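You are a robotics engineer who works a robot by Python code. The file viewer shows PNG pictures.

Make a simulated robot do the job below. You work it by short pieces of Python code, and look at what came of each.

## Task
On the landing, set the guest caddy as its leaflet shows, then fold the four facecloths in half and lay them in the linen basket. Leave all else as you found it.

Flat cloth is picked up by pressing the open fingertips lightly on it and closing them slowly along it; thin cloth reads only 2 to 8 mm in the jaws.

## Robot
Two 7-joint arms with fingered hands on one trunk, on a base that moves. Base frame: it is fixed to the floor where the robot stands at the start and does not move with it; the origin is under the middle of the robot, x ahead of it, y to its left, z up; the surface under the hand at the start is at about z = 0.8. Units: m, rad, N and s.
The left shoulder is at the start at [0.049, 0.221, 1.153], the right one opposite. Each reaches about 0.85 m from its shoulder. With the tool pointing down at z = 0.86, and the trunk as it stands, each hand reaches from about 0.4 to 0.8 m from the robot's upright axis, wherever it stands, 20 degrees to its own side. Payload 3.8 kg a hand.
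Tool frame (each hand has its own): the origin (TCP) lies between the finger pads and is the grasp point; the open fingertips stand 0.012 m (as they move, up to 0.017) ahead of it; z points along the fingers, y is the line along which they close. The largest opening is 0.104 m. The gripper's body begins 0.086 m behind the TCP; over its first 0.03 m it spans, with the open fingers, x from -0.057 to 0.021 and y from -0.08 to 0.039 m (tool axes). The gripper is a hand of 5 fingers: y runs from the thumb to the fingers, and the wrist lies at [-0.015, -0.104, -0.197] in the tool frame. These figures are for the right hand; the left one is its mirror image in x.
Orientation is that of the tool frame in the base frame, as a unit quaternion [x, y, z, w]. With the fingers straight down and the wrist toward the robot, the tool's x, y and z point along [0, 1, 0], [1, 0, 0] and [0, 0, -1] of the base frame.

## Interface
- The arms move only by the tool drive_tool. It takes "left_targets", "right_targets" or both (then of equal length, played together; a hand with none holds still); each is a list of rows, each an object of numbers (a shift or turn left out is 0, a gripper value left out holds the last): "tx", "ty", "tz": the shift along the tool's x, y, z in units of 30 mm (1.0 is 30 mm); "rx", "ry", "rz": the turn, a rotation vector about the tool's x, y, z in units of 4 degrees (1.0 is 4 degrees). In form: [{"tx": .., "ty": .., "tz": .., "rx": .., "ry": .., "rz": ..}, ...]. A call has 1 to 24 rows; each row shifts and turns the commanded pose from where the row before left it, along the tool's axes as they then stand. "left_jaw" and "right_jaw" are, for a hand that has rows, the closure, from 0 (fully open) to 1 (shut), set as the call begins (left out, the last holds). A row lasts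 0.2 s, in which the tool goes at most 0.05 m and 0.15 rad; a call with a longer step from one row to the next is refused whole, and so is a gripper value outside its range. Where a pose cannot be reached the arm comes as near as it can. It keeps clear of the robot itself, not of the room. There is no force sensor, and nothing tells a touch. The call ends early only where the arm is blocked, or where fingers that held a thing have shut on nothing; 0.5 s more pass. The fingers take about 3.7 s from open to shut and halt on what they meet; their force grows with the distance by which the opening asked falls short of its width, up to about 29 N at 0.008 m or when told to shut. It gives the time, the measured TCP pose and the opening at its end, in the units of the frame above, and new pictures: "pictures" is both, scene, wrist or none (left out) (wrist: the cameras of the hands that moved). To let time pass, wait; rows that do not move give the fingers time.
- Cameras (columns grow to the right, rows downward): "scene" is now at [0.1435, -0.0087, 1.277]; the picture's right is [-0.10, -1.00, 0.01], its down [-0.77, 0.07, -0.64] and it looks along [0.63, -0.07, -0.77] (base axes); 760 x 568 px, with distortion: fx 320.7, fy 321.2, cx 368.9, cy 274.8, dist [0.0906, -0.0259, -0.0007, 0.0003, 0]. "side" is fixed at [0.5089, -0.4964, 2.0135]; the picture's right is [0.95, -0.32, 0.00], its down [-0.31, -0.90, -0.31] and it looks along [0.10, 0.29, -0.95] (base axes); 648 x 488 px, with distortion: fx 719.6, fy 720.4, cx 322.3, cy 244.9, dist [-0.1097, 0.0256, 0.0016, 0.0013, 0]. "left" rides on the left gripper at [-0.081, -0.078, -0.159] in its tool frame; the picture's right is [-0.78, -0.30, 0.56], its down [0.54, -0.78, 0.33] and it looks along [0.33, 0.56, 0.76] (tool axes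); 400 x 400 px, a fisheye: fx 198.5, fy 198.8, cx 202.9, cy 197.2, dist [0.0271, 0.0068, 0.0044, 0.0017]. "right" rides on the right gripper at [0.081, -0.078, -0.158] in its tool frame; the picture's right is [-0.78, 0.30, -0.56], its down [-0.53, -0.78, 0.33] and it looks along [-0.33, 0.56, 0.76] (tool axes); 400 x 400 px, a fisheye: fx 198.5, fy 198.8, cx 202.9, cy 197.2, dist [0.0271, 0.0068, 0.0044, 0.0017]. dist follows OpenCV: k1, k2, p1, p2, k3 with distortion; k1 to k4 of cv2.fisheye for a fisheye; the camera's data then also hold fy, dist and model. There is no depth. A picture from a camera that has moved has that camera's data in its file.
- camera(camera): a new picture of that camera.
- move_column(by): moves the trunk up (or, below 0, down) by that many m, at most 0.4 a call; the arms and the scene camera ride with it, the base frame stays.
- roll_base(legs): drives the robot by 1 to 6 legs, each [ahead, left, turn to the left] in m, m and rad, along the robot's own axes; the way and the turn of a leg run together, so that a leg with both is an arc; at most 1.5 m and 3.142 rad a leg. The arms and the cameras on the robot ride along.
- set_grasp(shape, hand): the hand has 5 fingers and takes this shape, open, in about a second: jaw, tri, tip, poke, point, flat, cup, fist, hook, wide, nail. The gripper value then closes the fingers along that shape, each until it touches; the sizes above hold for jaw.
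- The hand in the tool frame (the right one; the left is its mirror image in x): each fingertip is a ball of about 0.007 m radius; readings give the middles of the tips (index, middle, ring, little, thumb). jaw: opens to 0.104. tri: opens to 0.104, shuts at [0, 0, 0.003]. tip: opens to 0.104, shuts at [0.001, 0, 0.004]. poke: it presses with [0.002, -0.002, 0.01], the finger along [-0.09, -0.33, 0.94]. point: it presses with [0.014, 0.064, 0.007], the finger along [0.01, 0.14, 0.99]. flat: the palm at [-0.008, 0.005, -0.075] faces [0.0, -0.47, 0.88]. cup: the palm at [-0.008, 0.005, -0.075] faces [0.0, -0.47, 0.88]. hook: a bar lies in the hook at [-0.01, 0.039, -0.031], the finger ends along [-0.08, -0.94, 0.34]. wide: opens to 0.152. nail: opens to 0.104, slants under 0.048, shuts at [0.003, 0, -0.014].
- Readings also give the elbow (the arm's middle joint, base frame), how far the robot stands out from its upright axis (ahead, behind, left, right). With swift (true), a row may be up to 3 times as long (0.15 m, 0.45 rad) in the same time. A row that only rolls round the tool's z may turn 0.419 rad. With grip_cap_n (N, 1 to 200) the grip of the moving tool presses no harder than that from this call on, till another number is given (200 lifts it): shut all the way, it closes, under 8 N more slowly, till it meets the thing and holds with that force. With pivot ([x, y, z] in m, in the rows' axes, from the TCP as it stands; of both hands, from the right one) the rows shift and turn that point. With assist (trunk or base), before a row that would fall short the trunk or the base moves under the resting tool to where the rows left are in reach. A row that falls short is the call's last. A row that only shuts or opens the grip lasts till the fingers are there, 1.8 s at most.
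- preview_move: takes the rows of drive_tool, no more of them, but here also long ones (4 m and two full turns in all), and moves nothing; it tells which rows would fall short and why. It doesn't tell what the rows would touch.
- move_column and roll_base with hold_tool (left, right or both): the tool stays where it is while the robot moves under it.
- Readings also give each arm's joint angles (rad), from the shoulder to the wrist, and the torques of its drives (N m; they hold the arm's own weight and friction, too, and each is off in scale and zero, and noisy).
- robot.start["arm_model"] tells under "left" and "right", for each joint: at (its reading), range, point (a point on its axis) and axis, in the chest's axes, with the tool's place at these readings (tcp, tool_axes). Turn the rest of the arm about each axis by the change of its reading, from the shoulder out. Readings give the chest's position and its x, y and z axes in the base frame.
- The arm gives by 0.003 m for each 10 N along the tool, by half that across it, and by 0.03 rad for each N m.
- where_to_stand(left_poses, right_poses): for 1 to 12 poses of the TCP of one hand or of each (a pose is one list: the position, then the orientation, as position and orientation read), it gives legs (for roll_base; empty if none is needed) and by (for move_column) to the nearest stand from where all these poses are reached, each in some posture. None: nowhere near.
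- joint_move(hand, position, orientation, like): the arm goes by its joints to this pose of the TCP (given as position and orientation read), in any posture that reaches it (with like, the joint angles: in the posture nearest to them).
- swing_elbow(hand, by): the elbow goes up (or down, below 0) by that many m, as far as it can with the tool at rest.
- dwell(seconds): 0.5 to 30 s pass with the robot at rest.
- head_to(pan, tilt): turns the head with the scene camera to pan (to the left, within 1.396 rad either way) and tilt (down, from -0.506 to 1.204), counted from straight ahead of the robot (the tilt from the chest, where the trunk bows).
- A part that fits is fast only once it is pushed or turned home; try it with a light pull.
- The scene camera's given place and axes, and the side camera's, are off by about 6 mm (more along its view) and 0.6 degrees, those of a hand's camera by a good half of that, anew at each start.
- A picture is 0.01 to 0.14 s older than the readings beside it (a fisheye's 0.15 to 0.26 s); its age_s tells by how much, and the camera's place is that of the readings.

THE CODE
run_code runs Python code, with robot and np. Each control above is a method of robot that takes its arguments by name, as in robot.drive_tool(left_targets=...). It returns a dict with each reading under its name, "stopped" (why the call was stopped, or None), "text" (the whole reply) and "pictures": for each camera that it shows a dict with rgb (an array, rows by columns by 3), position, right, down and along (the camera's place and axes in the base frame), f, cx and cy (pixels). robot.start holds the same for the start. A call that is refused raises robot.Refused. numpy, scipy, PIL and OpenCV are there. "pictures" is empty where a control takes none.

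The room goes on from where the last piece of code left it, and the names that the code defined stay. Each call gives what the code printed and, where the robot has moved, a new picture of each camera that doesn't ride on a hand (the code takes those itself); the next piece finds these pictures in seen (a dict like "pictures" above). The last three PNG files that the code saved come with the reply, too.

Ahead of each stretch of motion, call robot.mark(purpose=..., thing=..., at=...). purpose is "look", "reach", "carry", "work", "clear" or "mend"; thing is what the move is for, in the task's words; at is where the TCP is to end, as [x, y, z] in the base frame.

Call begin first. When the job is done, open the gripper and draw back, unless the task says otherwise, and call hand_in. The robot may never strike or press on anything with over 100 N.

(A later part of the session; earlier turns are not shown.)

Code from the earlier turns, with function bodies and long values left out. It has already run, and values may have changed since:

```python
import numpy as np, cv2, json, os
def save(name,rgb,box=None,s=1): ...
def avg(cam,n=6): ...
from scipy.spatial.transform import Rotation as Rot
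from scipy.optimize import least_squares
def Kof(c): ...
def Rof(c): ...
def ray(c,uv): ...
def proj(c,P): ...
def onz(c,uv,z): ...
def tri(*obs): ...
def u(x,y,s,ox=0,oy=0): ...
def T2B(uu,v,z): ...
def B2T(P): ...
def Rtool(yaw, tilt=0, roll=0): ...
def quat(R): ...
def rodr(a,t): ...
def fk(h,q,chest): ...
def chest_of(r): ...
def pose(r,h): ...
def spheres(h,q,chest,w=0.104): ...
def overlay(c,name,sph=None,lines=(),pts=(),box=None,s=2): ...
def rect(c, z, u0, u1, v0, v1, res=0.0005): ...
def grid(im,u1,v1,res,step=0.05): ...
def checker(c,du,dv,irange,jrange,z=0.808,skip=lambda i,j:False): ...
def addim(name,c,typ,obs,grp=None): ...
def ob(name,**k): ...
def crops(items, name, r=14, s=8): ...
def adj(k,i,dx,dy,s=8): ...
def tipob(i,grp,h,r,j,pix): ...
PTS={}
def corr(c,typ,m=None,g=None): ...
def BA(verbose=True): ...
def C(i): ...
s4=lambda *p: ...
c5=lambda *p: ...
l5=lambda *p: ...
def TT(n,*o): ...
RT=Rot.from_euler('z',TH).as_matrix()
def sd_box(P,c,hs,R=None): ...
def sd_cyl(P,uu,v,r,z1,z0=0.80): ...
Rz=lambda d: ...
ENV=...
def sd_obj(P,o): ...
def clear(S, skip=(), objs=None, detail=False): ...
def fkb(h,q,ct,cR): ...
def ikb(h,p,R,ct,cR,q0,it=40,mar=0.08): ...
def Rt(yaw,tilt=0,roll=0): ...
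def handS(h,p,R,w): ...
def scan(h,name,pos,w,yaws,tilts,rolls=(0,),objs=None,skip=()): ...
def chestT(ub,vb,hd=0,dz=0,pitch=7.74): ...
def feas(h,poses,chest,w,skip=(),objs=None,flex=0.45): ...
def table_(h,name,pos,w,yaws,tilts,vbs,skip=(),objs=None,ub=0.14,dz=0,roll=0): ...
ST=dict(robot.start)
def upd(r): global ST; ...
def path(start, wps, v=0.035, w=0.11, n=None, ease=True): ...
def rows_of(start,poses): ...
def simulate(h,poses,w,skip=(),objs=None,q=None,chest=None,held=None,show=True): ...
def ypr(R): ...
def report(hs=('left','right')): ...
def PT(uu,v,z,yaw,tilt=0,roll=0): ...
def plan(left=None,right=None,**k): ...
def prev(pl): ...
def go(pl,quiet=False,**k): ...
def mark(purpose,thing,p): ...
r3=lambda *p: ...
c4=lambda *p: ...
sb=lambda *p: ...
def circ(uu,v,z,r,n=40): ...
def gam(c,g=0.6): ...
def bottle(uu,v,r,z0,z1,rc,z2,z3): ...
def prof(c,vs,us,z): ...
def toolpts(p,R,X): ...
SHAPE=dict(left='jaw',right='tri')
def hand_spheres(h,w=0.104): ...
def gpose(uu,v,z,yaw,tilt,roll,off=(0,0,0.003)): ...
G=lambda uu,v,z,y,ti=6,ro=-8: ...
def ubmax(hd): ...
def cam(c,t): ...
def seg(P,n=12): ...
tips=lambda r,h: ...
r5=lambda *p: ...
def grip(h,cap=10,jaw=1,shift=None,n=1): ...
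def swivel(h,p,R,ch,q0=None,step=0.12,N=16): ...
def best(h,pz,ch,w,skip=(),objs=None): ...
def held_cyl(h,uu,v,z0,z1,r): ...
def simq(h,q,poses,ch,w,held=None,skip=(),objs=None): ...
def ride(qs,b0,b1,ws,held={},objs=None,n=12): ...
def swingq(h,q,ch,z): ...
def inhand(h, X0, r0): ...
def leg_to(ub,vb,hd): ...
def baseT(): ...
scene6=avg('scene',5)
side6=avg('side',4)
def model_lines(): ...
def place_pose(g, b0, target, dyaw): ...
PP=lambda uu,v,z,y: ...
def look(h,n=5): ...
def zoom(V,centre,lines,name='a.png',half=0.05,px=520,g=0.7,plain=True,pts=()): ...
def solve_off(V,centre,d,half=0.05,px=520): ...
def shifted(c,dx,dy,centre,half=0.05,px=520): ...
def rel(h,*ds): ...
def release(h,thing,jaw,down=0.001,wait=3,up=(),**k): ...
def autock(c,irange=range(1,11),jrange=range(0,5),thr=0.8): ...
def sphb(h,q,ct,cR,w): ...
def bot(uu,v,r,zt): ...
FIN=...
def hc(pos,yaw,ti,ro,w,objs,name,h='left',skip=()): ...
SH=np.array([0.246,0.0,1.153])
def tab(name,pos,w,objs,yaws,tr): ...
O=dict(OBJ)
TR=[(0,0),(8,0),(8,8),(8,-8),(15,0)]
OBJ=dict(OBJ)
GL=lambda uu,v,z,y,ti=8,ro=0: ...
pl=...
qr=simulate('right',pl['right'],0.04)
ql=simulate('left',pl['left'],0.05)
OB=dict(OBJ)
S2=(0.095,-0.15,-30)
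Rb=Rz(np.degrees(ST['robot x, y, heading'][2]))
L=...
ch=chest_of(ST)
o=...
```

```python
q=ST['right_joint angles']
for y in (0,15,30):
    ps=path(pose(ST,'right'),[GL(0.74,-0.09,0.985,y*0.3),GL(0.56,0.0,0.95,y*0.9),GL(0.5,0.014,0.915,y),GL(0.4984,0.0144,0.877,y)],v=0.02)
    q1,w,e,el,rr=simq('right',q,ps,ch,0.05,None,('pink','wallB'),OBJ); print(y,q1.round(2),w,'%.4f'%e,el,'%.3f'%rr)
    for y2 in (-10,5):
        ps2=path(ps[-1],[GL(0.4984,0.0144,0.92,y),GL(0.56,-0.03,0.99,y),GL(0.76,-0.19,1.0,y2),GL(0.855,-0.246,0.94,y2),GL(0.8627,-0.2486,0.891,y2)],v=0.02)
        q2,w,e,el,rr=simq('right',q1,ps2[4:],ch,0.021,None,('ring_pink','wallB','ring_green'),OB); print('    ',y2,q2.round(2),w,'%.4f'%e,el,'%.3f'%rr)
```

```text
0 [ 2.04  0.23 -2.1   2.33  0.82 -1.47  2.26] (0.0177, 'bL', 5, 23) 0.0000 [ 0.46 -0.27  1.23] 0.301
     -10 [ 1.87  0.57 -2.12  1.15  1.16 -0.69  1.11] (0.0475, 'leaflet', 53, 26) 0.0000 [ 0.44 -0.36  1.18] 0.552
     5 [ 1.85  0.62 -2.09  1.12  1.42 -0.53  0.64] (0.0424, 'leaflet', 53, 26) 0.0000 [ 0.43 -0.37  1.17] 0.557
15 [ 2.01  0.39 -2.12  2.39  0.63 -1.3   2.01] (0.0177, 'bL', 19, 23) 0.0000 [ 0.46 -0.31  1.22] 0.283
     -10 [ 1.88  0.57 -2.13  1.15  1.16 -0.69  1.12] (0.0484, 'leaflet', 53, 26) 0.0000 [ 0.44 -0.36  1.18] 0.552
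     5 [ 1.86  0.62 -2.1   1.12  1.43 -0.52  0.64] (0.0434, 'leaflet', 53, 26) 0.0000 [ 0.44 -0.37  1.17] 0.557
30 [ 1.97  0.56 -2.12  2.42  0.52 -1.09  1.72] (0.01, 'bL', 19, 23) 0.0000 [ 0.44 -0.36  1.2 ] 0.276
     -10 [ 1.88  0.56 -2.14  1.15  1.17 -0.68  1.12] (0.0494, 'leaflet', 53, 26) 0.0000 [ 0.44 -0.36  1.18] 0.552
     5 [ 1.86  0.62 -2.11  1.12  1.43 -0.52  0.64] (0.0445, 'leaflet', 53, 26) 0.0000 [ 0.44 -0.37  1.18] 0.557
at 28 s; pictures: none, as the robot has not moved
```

```python
SHAPE['left']='jaw'
def armarm(pl,ws):
    qs={h:np.array([ST[h+'_joint angles']],float) for h in ('left','right')}; ch=chest_of(ST); o=[]
    for i in range(len(next(iter(pl.values())))):
        S={}
        for h in qs:
            if h in pl: qs[h],_=ikb(h,pl[h][i][0][None],pl[h][i][1][None],*ch,qs[h],it=12,mar=0.03)
            S[h]=sphb(h,qs[h],*ch,ws[h])[0][0]
        o.append((np.linalg.norm(S['left'][:,None,:3]-S['right'][None,:,:3],axis=2)-S['left'][:,None,3]-S['right'][None,:,3]).min())
    print('arm-arm',np.round(o,3))
wl=[PT(0.60,0.24,0.98,5,6),PT(0.59,0.29,1.0,8,8)]
pl=plan(right=[GL(0.74,-0.10,0.985,-3),GL(0.57,-0.01,0.955,0),GL(0.503,0.0135,0.925,0),GL(0.4984,0.0144,0.903,0)],v=0.04)
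n=len(pl['right']); pp=path(pose(ST,'left'),wl,n=8); pl['left']=pp+[pp[-1]]*(n-8)
qr=simulate('right',pl['right'],0.05); ql=simulate('left',pl['left'],0.104); armarm(pl,dict(left=0.104,right=0.05)); prev(pl)
mark('reach','pink bottle',GL(0.4984,0.0144,0.877,0)[0])
r=go(pl,right_jaw=0.55)
V=look('right')
BP=bottle(0.4984,0.0144,0.0135,0.803,0.864,0.0095,0.871,0.884)
zoom(V,T2B(0.4984,0.0144,0.875),BP,half=0.06,pts=tips(ST,'right')[[0,1,4]])
```

```text
right n 13 worst [((0.0164, 'pink', 19), 12, 2.8976450683844855e-16), ((0.0246, 'pink', 19), 11, 2.4378218857219286e-16), ((0.0357, 'wallB', 2), 0, 5.277024308080375e-16)] maxerr 0.0000 
   q [ 2.09  0.26 -2.04  2.35  0.89 -1.47  2.22] elbow [ 0.457 -0.273  1.248] reach 0.295
left n 13 worst [((0.0485, 'wallL', 52), 7, 1.8157189314873323e-13), ((0.0485, 'wallL', 52), 8, 6.814515422628203e-16), ((0.0485, 'wallL', 52), 9, 2.4869476309028794e-16)] maxerr 0.0000 
   q [ 0.29  1.27  0.03  2.4   0.87 -1.44  0.91] elbow [0.232 0.499 1.071] reach 0.281
arm-arm [0.177 0.171 0.154 0.143 0.133 0.125 0.116 0.102 0.091 0.092 0.106 0.121 0.128]
every row is in reach
right uvz [0.4979 0.0137 0.9064] yaw,tilt,roll [0.1 8.2 0.2] w 0.0452 q [2.089, 0.262, -2.046, 2.358, 0.88, -1.471, 2.224] elbow [ 0.456 -0.274  1.249]
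left uvz [0.5902 0.2895 0.9995] yaw,tilt,roll [ 7.7  8.  -0.2] w 0.1036 q [0.279, 1.26, 0.037, 2.402, 0.866, -1.442, 0.904] elbow [0.23  0.498 1.07 ]
stopped None t 31.4 base [0.1322, 0.0272, 0.214] chest [0.1425, 0.0309, 1.158] [0.9685, 0.2095, -0.1345]
at 31 s; pictures: scene, side, a.png
```

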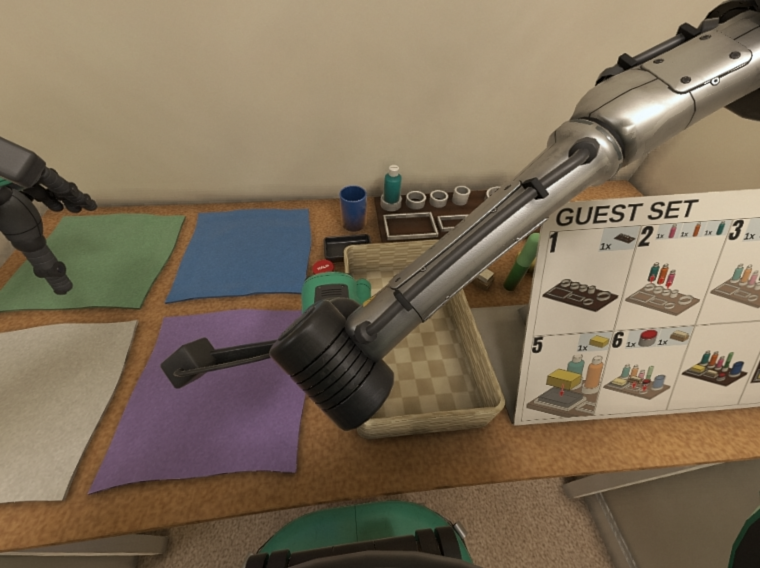

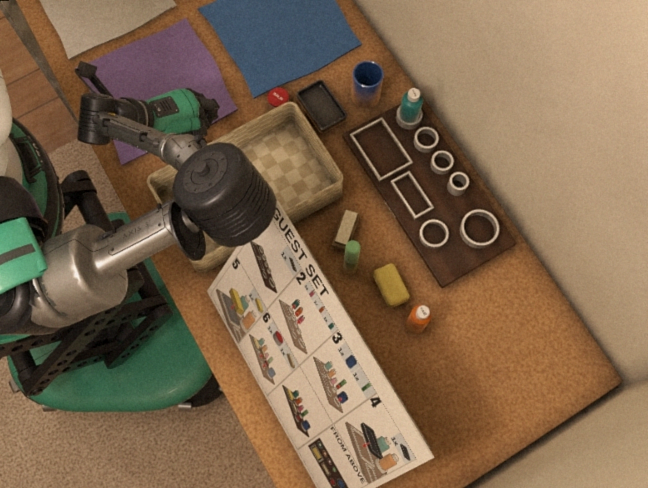

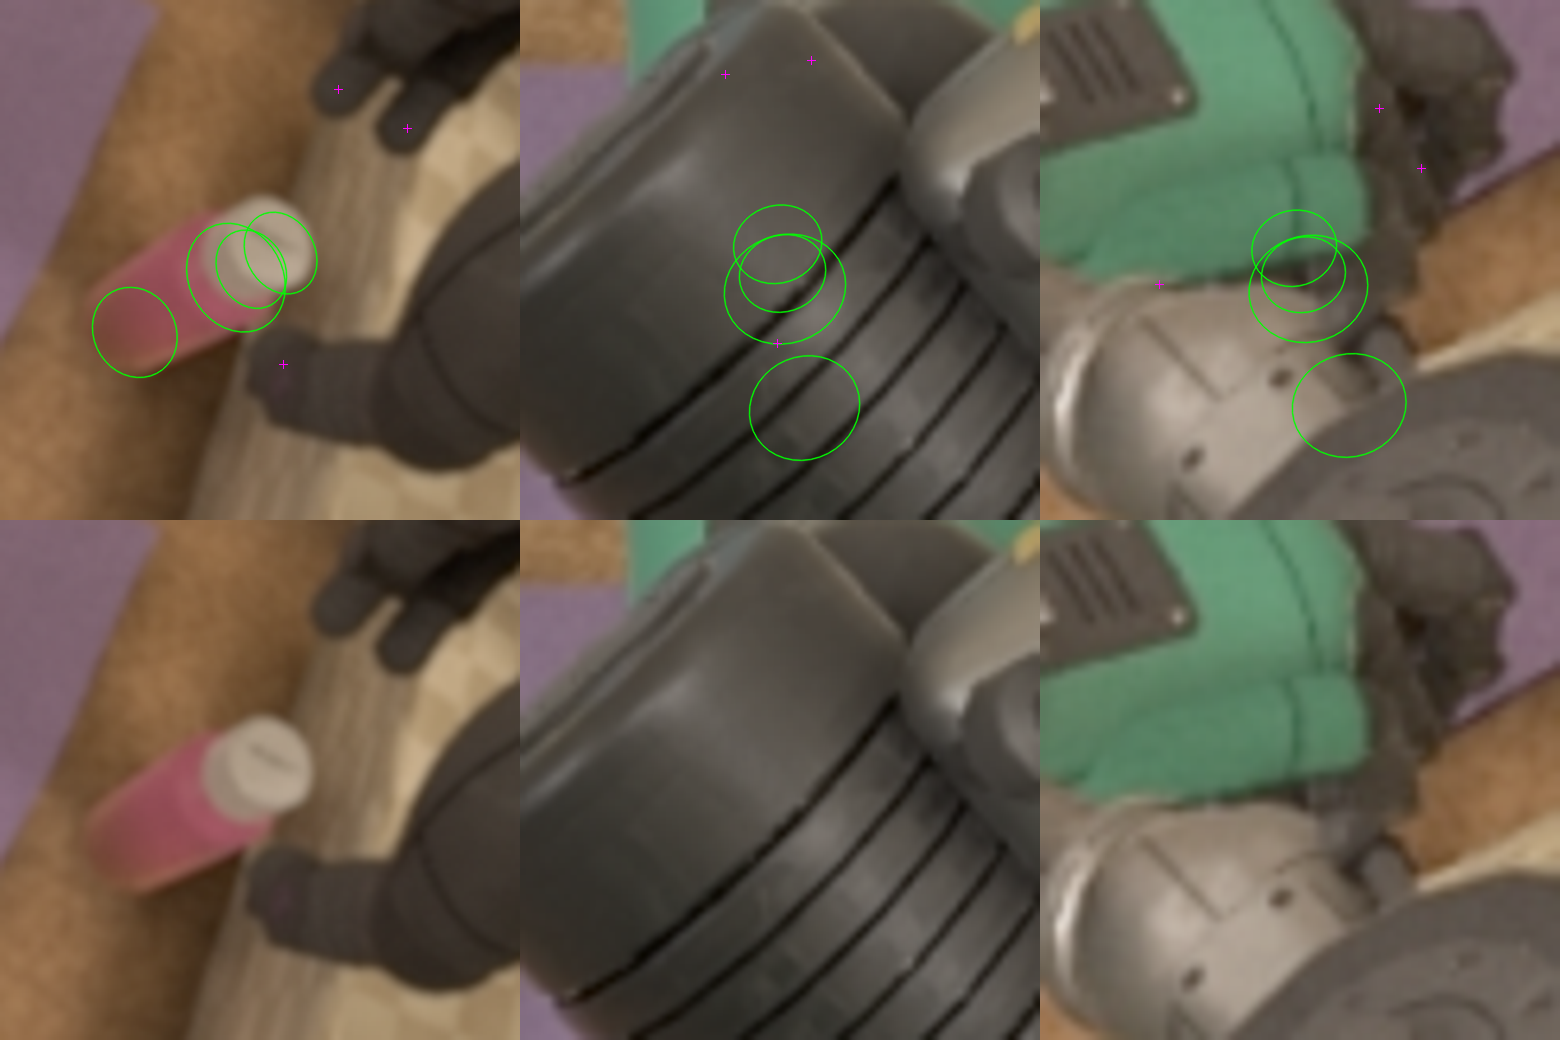

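```python
def ckP(k):
    ck=PTS['ck']; e1=np.array([np.cos(ck[3]),np.sin(ck[3]),0]); e2=np.array([e1[1],-e1[0],0]); i,j=map(int,k[2:].split('_')); return ck[:3]+e1*ck[4]*i+e2*ck[5]*j
def move_cam(c,g):
    R=Rot.from_rotvec(g[3:]).as_matrix()@Rof(c); d=dict(c); d.update(position=c['position']+g[:3],right=R[:,0],down=R[:,1],along=R[:,2]); return d
def reg(c,extra=(),useck=True,h=None,sig=(.003,.003,.003,.006,.006,.006)):
    o=[(ckP(k),p,0.5) for k,p in (autock(c,jrange=range(0,5),irange=range(2,10)).items() if useck else [])]+[(P,p,0.4) for P,p in extra]
    X=np.array([a[0] for a in o]); M=np.array([a[1] for a in o]); w=np.array([a[2] for a in o])
    s=least_squares(lambda g:np.r_[((proj(move_cam(c,g),X)-M)/w[:,None]).ravel(),g/np.array(sig)],np.zeros(6),loss='soft_l1',x_scale=0.003)
    g=s.x; off=None
    if h: p,_=pose(ST,h); off=B2T(g[:3]+np.cross(g[3:],p-c['position'])); print('true-told TCP mm',(off*1000).round(1))
    print('n',len(o),'cam mm',(B2T(g[:3])*1000).round(1),'deg',np.degrees(g[3:]).round(2),'rms %.2f'%np.sqrt(((proj(move_cam(c,g),X)-M)**2).mean()))
    return move_cam(c,g),off
def zpix(c,centre,x,y,half=0.05,px=520):
    m=proj(c,centre); hw=int(round(half*c['f']/np.linalg.norm(centre-c['position']))); s=px/(2*hw)
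    return ((x%px+.5)/s-.5+int(round(m[0]))-hw,(y%px+.5)/s-.5+int(round(m[1]))-hw)
cen=T2B(0.4984,0.0144,0.875)
c2,off=reg(V['hand'],[(PTS['pink'],zpix(V['hand'],cen,269,240,0.06))],h='right')
BP=bottle(0.4984,0.0144,0.0135,0.803,0.864,0.0105,0.871,0.884)
zoom(dict(a=c2,b=C('L6'),c=C('scene6')),cen,BP,half=0.06)
```

```text
true-told TCP mm [-0.8 -3.6 -0.3]
n 10 cam mm [-0.7 -3.8 -0.2] deg [-0.02  0.09  0.1 ] rms 0.53
at 31 s; pictures: a.png
```

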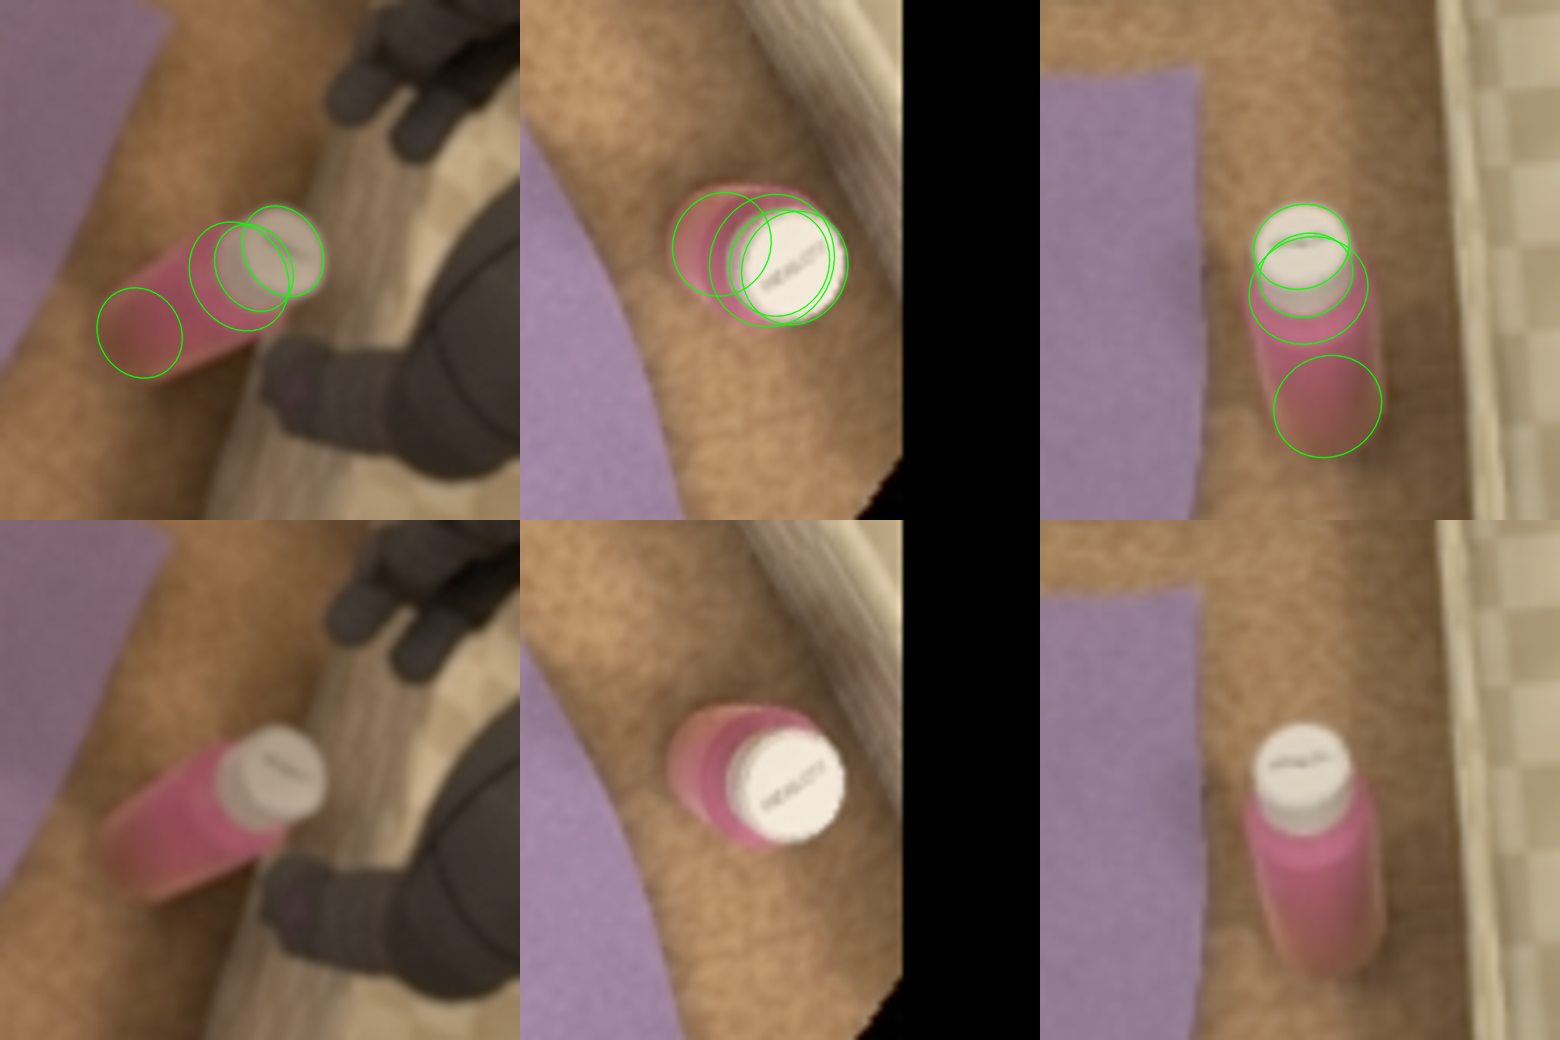

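```python
GO=(0,-0.0015,0.0035)
def gp(uu,v,z,y,ti=8,ro=0,off=(0,0,0)): return gpose(uu-off[0],v-off[1],z-off[2],y,ti,ro,GO)
tp=gp(0.4984,0.0144,0.8778,0,off=off)
pl=plan(right=[gp(0.4984,0.0144,0.893,0,off=off),tp],v=0.012); r=go(pl); print(B2T(tp[0]))
r=grip('right',10,n=6)
gP=pose(ST,'right'); offP=off.copy(); BPt=[x-RT@offP for x in bottle(0.4984,0.0144,0.0145,0.803,0.862,0.011,0.871,0.884)]; bP=T2B(0.4984,0.0144,0.803)-RT@offP
c=cam(avg('right',4),'right'); zoom(dict(a=c),cen,BPt,half=0.06,pts=tips(ST,'right')[[0,1,4]])
```

```text
right uvz [0.5006 0.0182 0.8816] yaw,tilt,roll [ 0.1  8.1 -0.3] w 0.0452 q [2.058, 0.208, -2.098, 2.313, 0.838, -1.456, 2.257] elbow [ 0.463 -0.259  1.238]
stopped None t 32.8 base [0.1322, 0.0272, 0.214] chest [0.1428, 0.0312, 1.157] [0.9683, 0.2095, -0.1359]
[0.5002 0.018  0.8818]
right uvz [0.5005 0.0182 0.8816] yaw,tilt,roll [ 0.1  8.1 -0.3] w 0.0129 q [2.058, 0.208, -2.098, 2.314, 0.836, -1.456, 2.257] elbow [ 0.463 -0.26   1.238]
stopped None t 36.1 base [0.1322, 0.0272, 0.214] chest [0.1427, 0.0312, 1.157] [0.9683, 0.2095, -0.1359]
[[0.0093, 0.0098, 0.0038], [-0.0092, 0.0121, 0.0035], [-0.0252, -0.0063, -0.065], [-0.0368, -0.0061, -0.0708], [-0.0001, -0.0168, 0.003]]
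at 36 s; pictures: scene, side, a.png
```

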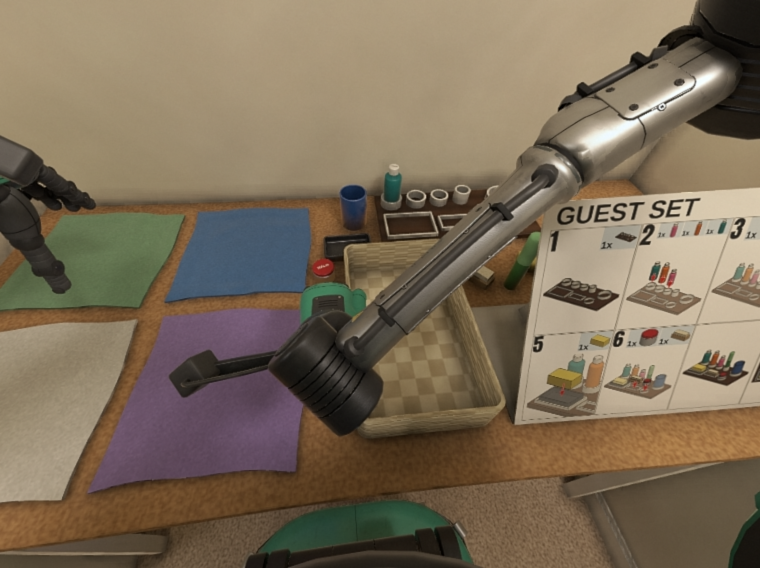

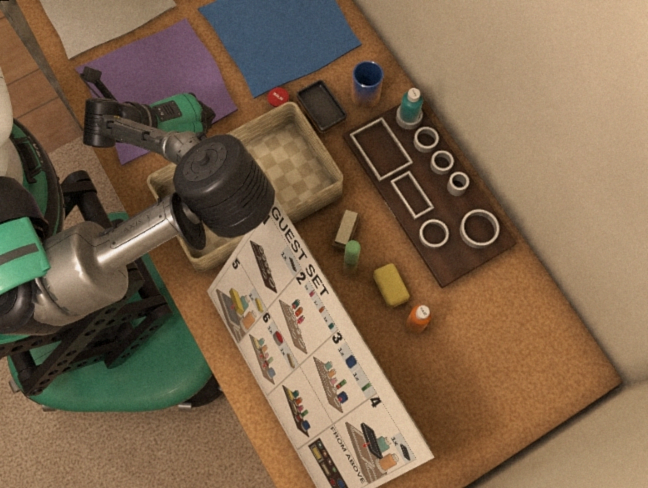

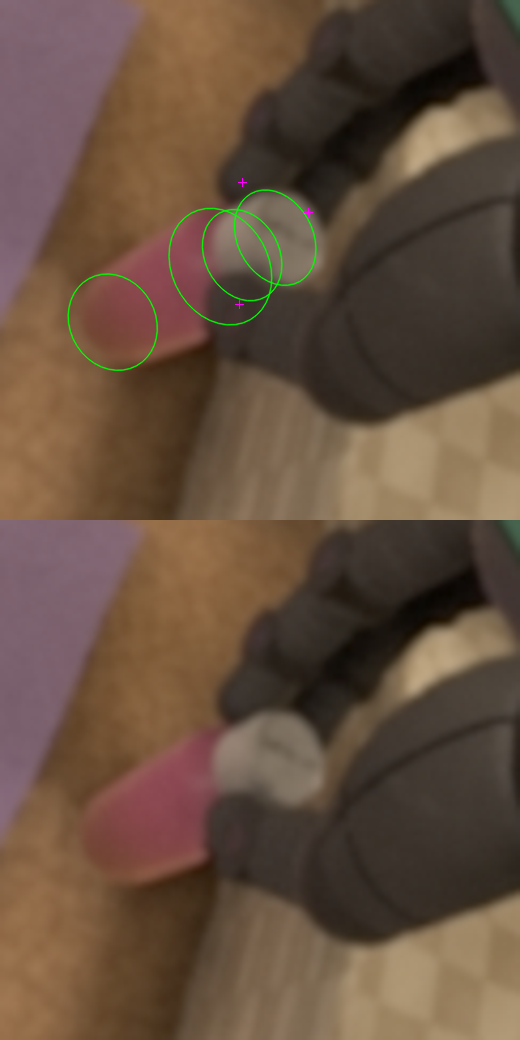

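```python
r3_=B2T(PTS['r3']); r2_=B2T(PTS['r2']); r4_=B2T(PTS['r4'])
PP=lambda uu,v,z,y: place_pose(gP,bP,(uu,v,z),y)
b0=B2T(bP); HP=held_cyl('right',b0[0],b0[1],0.803,0.875,0.0145); OB=dict(OBJ); OB.pop('pink')
pl=plan(right=[PP(b0[0],b0[1]+0.002,0.85,0),PP(0.53,0.005,0.905,0),PP(0.66,-0.10,0.925,-4),PP(0.80,-0.215,0.90,-8),PP(0.858,-0.246,0.868,-8),PP(0.863,-0.247,0.849,-8)],v=0.035)
simulate('right',pl['right'],0.021,objs=OB,held=HP,skip=('table',)); armarm(pl,dict(left=0.104,right=0.02))
q=simulate('right',pl['right'],0.021,objs=OB,skip=('wallB','bL'))
mark('carry','pink bottle',PP(0.863,-0.247,0.821,-8)[0])
r=go(pl)
V=look('right'); cen=T2B(r3_[0],r3_[1],0.85)
zoom(V,cen,inhand('right',BPt[:2],gP)+[circ(*r3_,0.0205),circ(*r3_,0.0168),circ(*r2_,0.022)])
print(B2T(inhand('right',[bP],gP)[0])-r3_)
```

```text
right n 18 worst [((0.0107, 'ring_pink', 58), 17, 2.4951490914876e-16), ((0.0187, 'wallB', 2), 16, 8.113607801956303e-16), ((0.0242, 'bL', 58), 0, 5.58128361487253e-16)] maxerr 0.0000 
   q [ 1.93  0.58 -2.1   1.17  1.23 -0.71  1.01] elbow [ 0.438 -0.363  1.193] reach 0.551
arm-arm [0.131 0.114 0.096 0.086 0.086 0.097 0.118 0.145 0.173 0.202 0.232 0.264 0.295 0.325 0.356 0.388 0.401 0.404]
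right n 18 worst [((0.0673, 'leaflet', 53), 17, 2.4951490914876e-16), ((0.0741, 'leaflet', 53), 16, 8.113607801956303e-16), ((0.0793, 'table', 19), 0, 5.58128361487253e-16)] maxerr 0.0000 
   q [ 1.93  0.58 -2.1   1.17  1.23 -0.71  1.01] elbow [ 0.438 -0.363  1.193] reach 0.551
right uvz [ 0.8633 -0.2485  0.9248] yaw,tilt,roll [-7.9  7.9 -0.4] w 0.0125 q [1.922, 0.586, -2.1, 1.166, 1.234, -0.716, 1.004] elbow [ 0.438 -0.364  1.192]
stopped None t 40.2 base [0.1322, 0.0272, 0.214] chest [0.1427, 0.0309, 1.1569] [0.9683, 0.2095, -0.1359]
[-0.0012 -0.      0.0098]
at 40 s; pictures: scene, side, a.png
```

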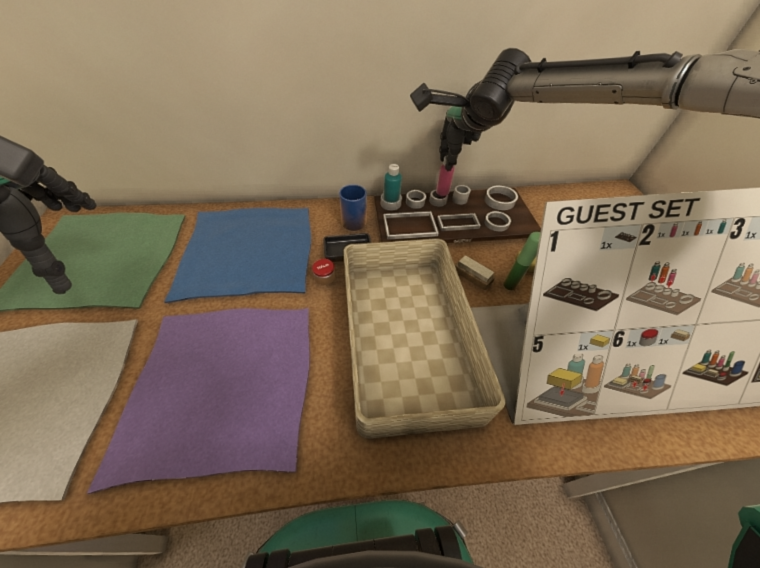

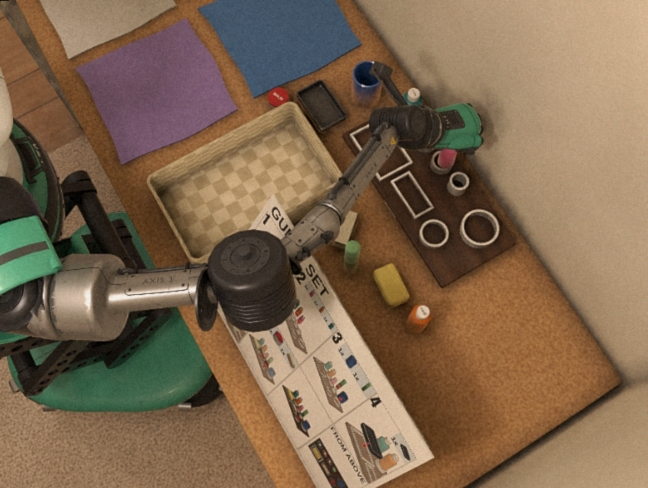

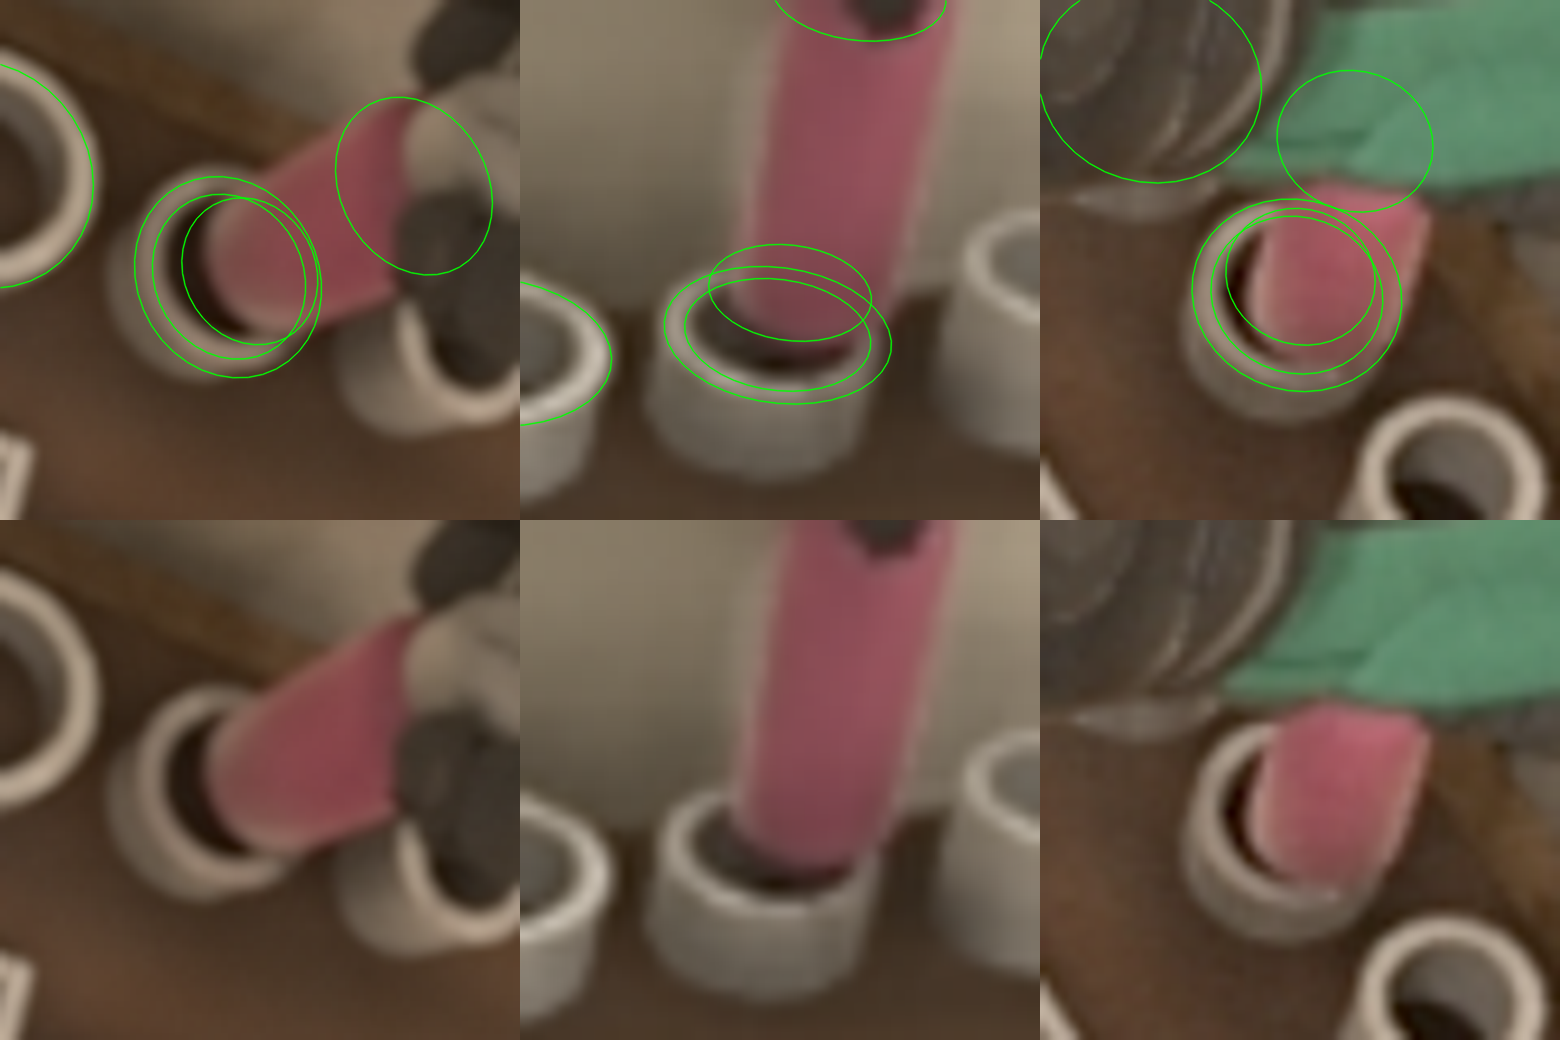

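```python
o=solve_off(V,cen,dict(hand=(19,2),scene=(25,14),side=(20,28)))
V2=dict(hand=shifted(V['hand'],3,-10,cen),scene=shifted(V['scene'],-3,-3,cen),side=shifted(V['side'],2,0,cen))
zoom(V2,cen,[x+RT@o for x in inhand('right',BPt[:2],gP)]+[circ(*r3_,0.0205),circ(*r3_,0.0168),circ(*r2_,0.022)],plain=False,g=0.55)
print(B2T(inhand('right',[bP],gP)[0])-r3_+o)
```

```text
offset mm (u,v,z) [ 2.2 -5.8 -4.6] res px [-0.9  3.  -1.7 -1.3  2.2  0.3]
[ 0.001  -0.0058  0.0052]
at 40 s; pictures: a.png
```

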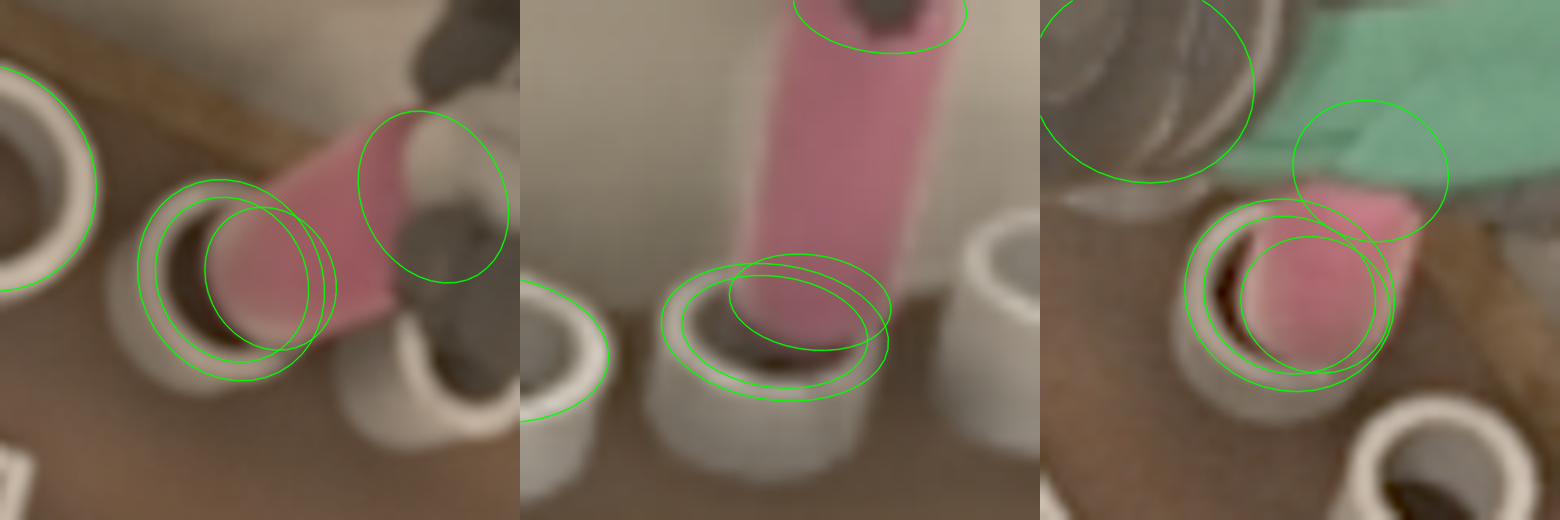

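```python
def insert(h,thing,du,dv,gap,depth):
    ds=[(du*0.6,dv*0.6,0),(du,dv,-min(0.001,gap*0.2)),(du,dv,-gap*0.5),(du,dv,-gap-0.001)]
    rest=depth-0.001; n=max(2,int(np.ceil(rest/0.006)))
    ds+=[(du,dv,-gap-0.001-rest*f) for f in np.sin(np.linspace(0,np.pi/2,n+2)[1:])]
    pl={h:rel(h,*ds)}; mark('carry',thing,pl[h][-1][0]); r=go(pl); print('aim',B2T(pl[h][-1][0]),ST[h+'_fingertips']); return r
r=insert('right','pink bottle',-0.0008,0.0054,0.0052,0.019)
V=look('right',4)
zoom(V,T2B(r3_[0],r3_[1],0.86),[circ(*r3_,0.0205)]+bottle(r3_[0],r3_[1],0.0145,0.8165,0.8755,0.011,0.8845,0.8975)[1:],half=0.06)
```

```text
right uvz [ 0.8636 -0.2426  0.9124] yaw,tilt,roll [-8.   8.6 -0.3] w 0.0152 q [1.888, 0.571, -2.094, 1.157, 1.183, -0.698, 1.051] elbow [ 0.441 -0.361  1.184]
stopped None t 42.3 base [0.1322, 0.0272, 0.214] chest [0.1403, 0.0309, 1.1569] [0.9687, 0.2094, -0.1334]
aim [ 0.8625 -0.2431  0.9006] [[0.0081, 0.0088, 0.0026], [-0.01, 0.0139, 0.0034], [-0.0252, -0.0037, -0.0664], [-0.0368, -0.0058, -0.071], [-0.0012, -0.0159, 0.0027]]
at 42 s; pictures: scene, side, a.png
```

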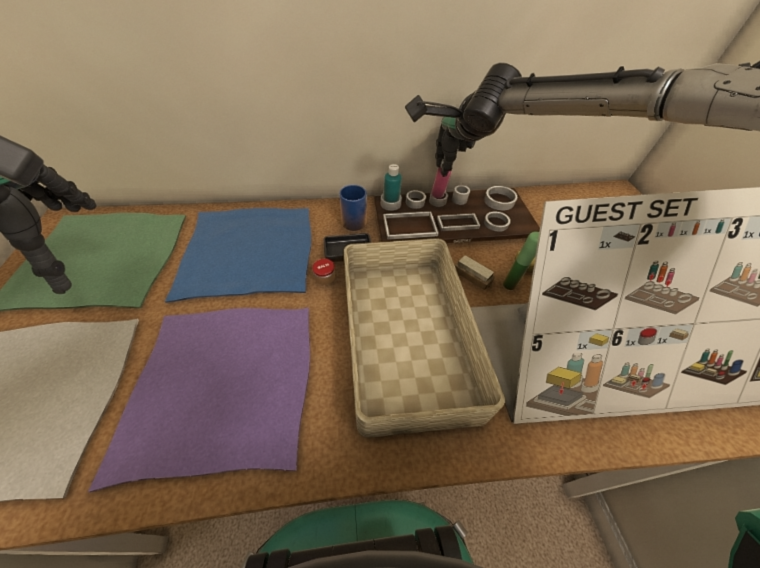

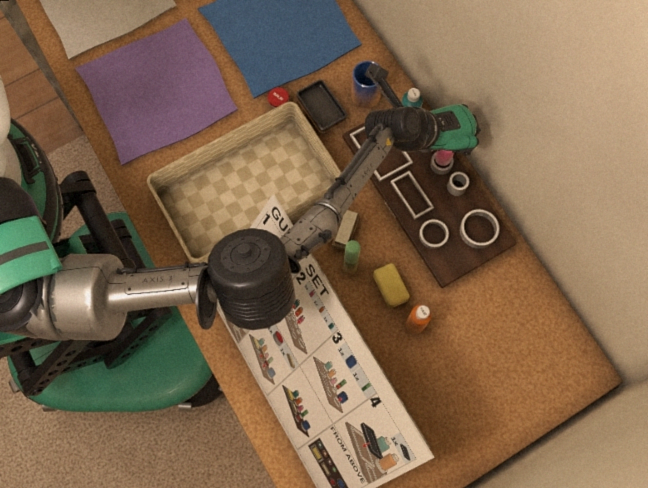

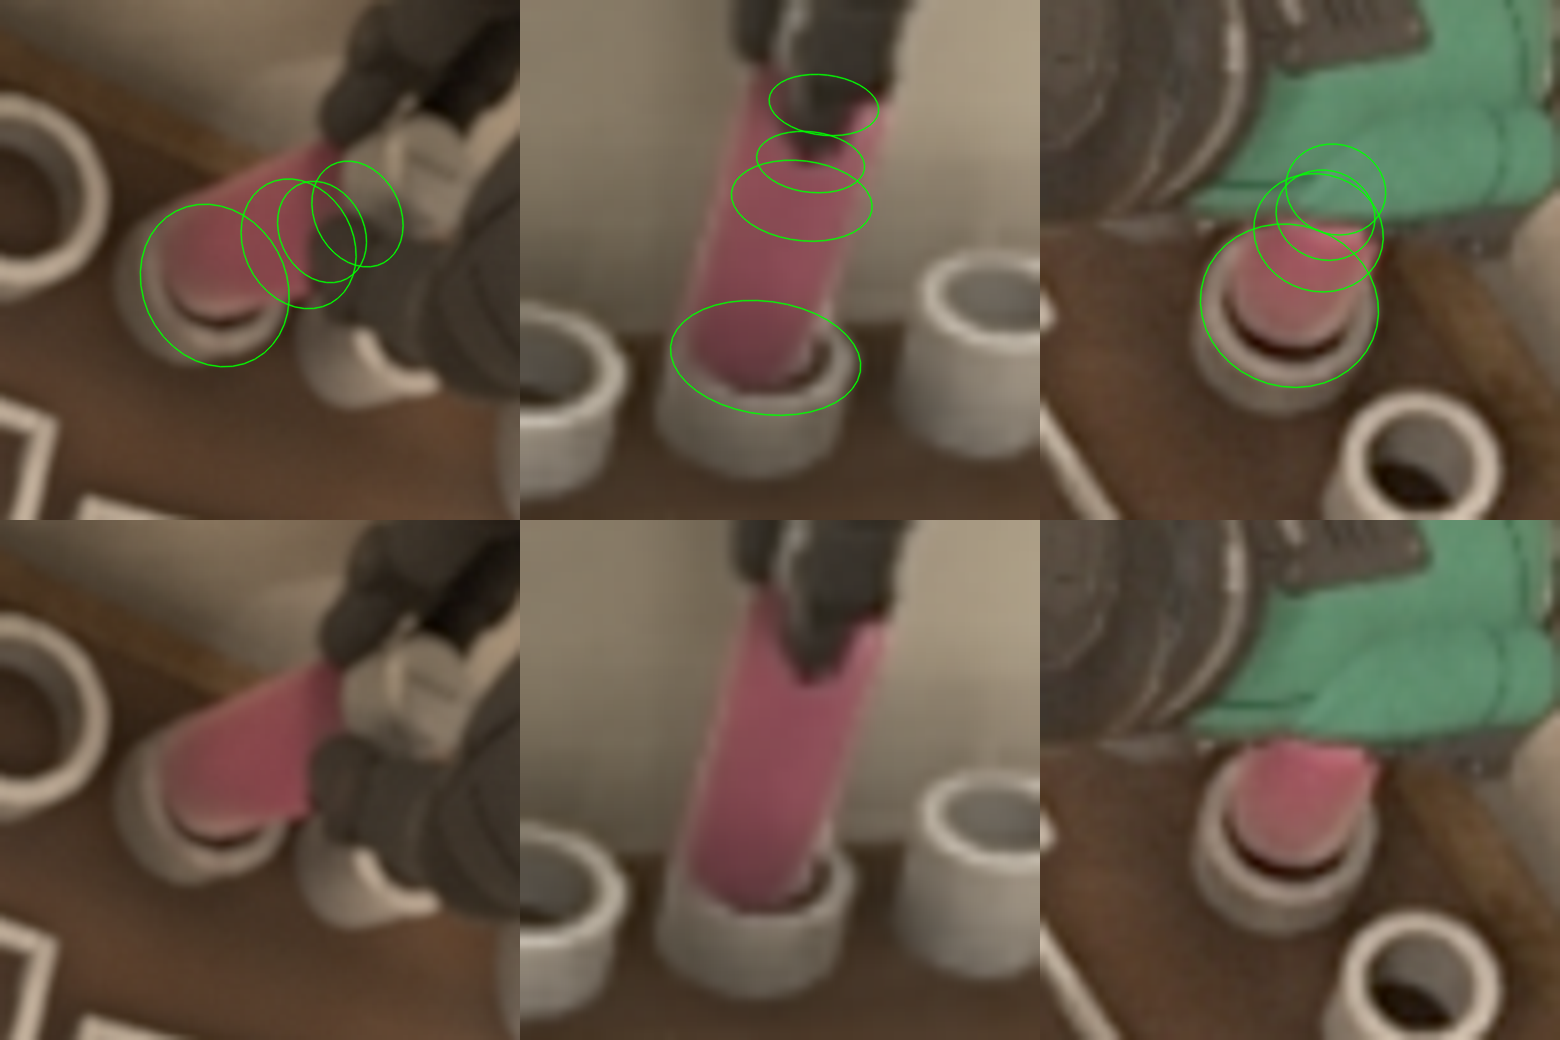

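```python
print(ST['right_joint torques'])
p,R=pose(ST,'right'); mark('mend','pink bottle',p+np.array([0,0,0.008]))
r=go(dict(right=rel('right',(0,0,0.007),(0,0,0.013),(0,0,0.016)))); print(ST['right_fingertips'],ST['right_joint torques'])
V=look('right'); cen=T2B(r3_[0],r3_[1],0.85)
BPt=[x-RT@offP for x in bottle(0.4984,0.0144,0.014,0.803,0.862,0.011,0.871,0.884)]
zoom(V,cen,inhand('right',BPt[:2],gP)+[circ(*r3_,0.0205),circ(*r3_,0.0168),circ(*r2_,0.022)])
print(B2T(inhand('right',[bP],gP)[0])-r3_)
```

```text
[6.01, -2.73, 2.79, 0.42, 0.61, -0.26, 0.03]
right uvz [ 0.8632 -0.2421  0.917 ] yaw,tilt,roll [-7.9  7.9 -0.4] w 0.0135 q [1.899, 0.579, -2.084, 1.168, 1.199, -0.719, 1.03] elbow [ 0.44  -0.362  1.187]
stopped None t 43.5 base [0.1322, 0.0272, 0.214] chest [0.143, 0.031, 1.1568] [0.9683, 0.2095, -0.136]
[[0.0088, 0.0092, 0.0036], [-0.0099, 0.0132, 0.004], [-0.0252, -0.0037, -0.0664], [-0.0368, -0.0058, -0.071], [0.0002, -0.017, 0.0028]] [15.2, -0.85, 9.19, -4.01, -0.47, 0.4, 0.05]
[-0.0013  0.0063  0.002 ]
at 43 s; pictures: scene, side, a.png
```

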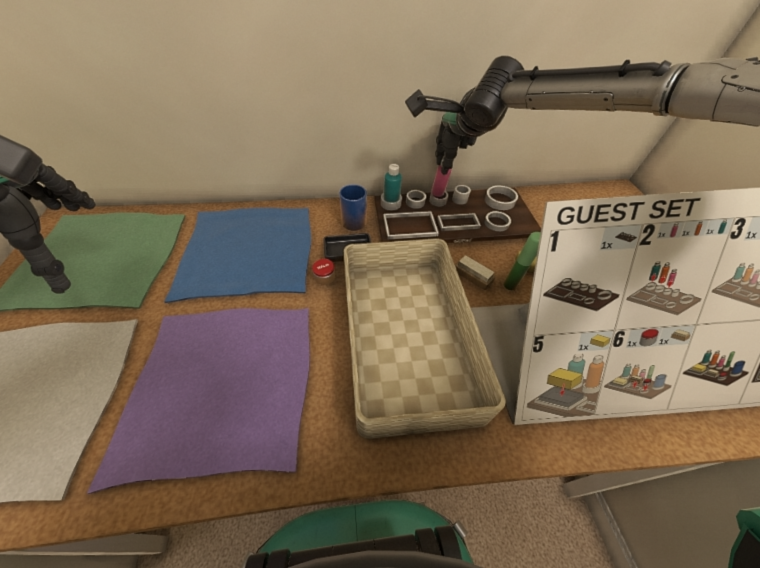

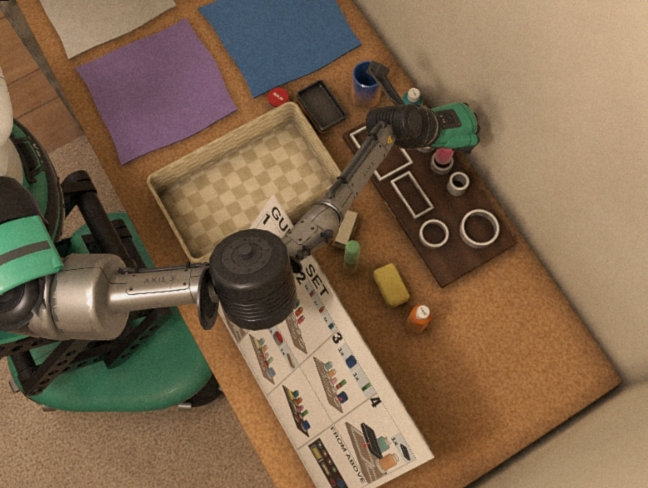

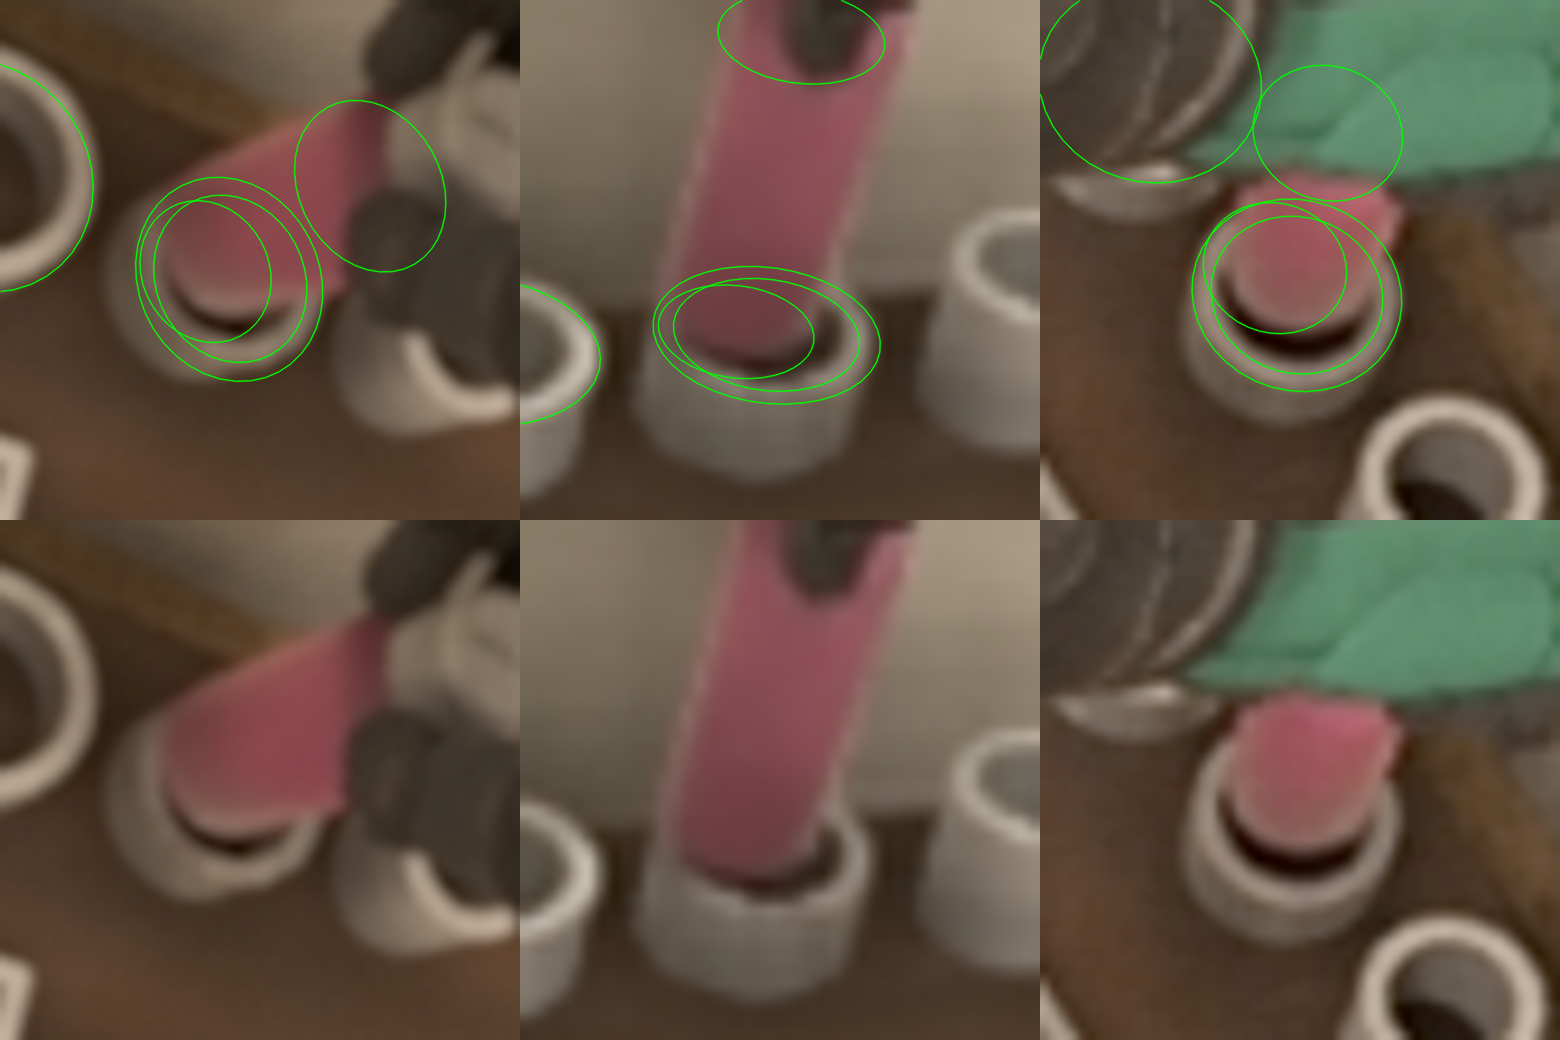

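```python
o=solve_off(V,cen,dict(hand=(16,-14),scene=(12,-16),side=(22,0)))
V2=dict(hand=shifted(V['hand'],3,-10,cen),scene=shifted(V['scene'],-3,-3,cen),side=shifted(V['side'],2,0,cen))
zoom(V2,cen,[x+RT@o for x in inhand('right',BPt[:2],gP)]+[circ(*r3_,0.0205),circ(*r3_,0.0168),circ(*r2_,0.022)],g=0.55,half=0.04)
print(B2T(inhand('right',[bP],gP)[0])-r3_+o)
```

```text
offset mm (u,v,z) [ 3.3 -2.5  0.9] res px [ 1.1  1.  -1.8 -0.2  0.4  0.4]
[0.0021 0.0038 0.0029]
at 43 s; pictures: a.png
```

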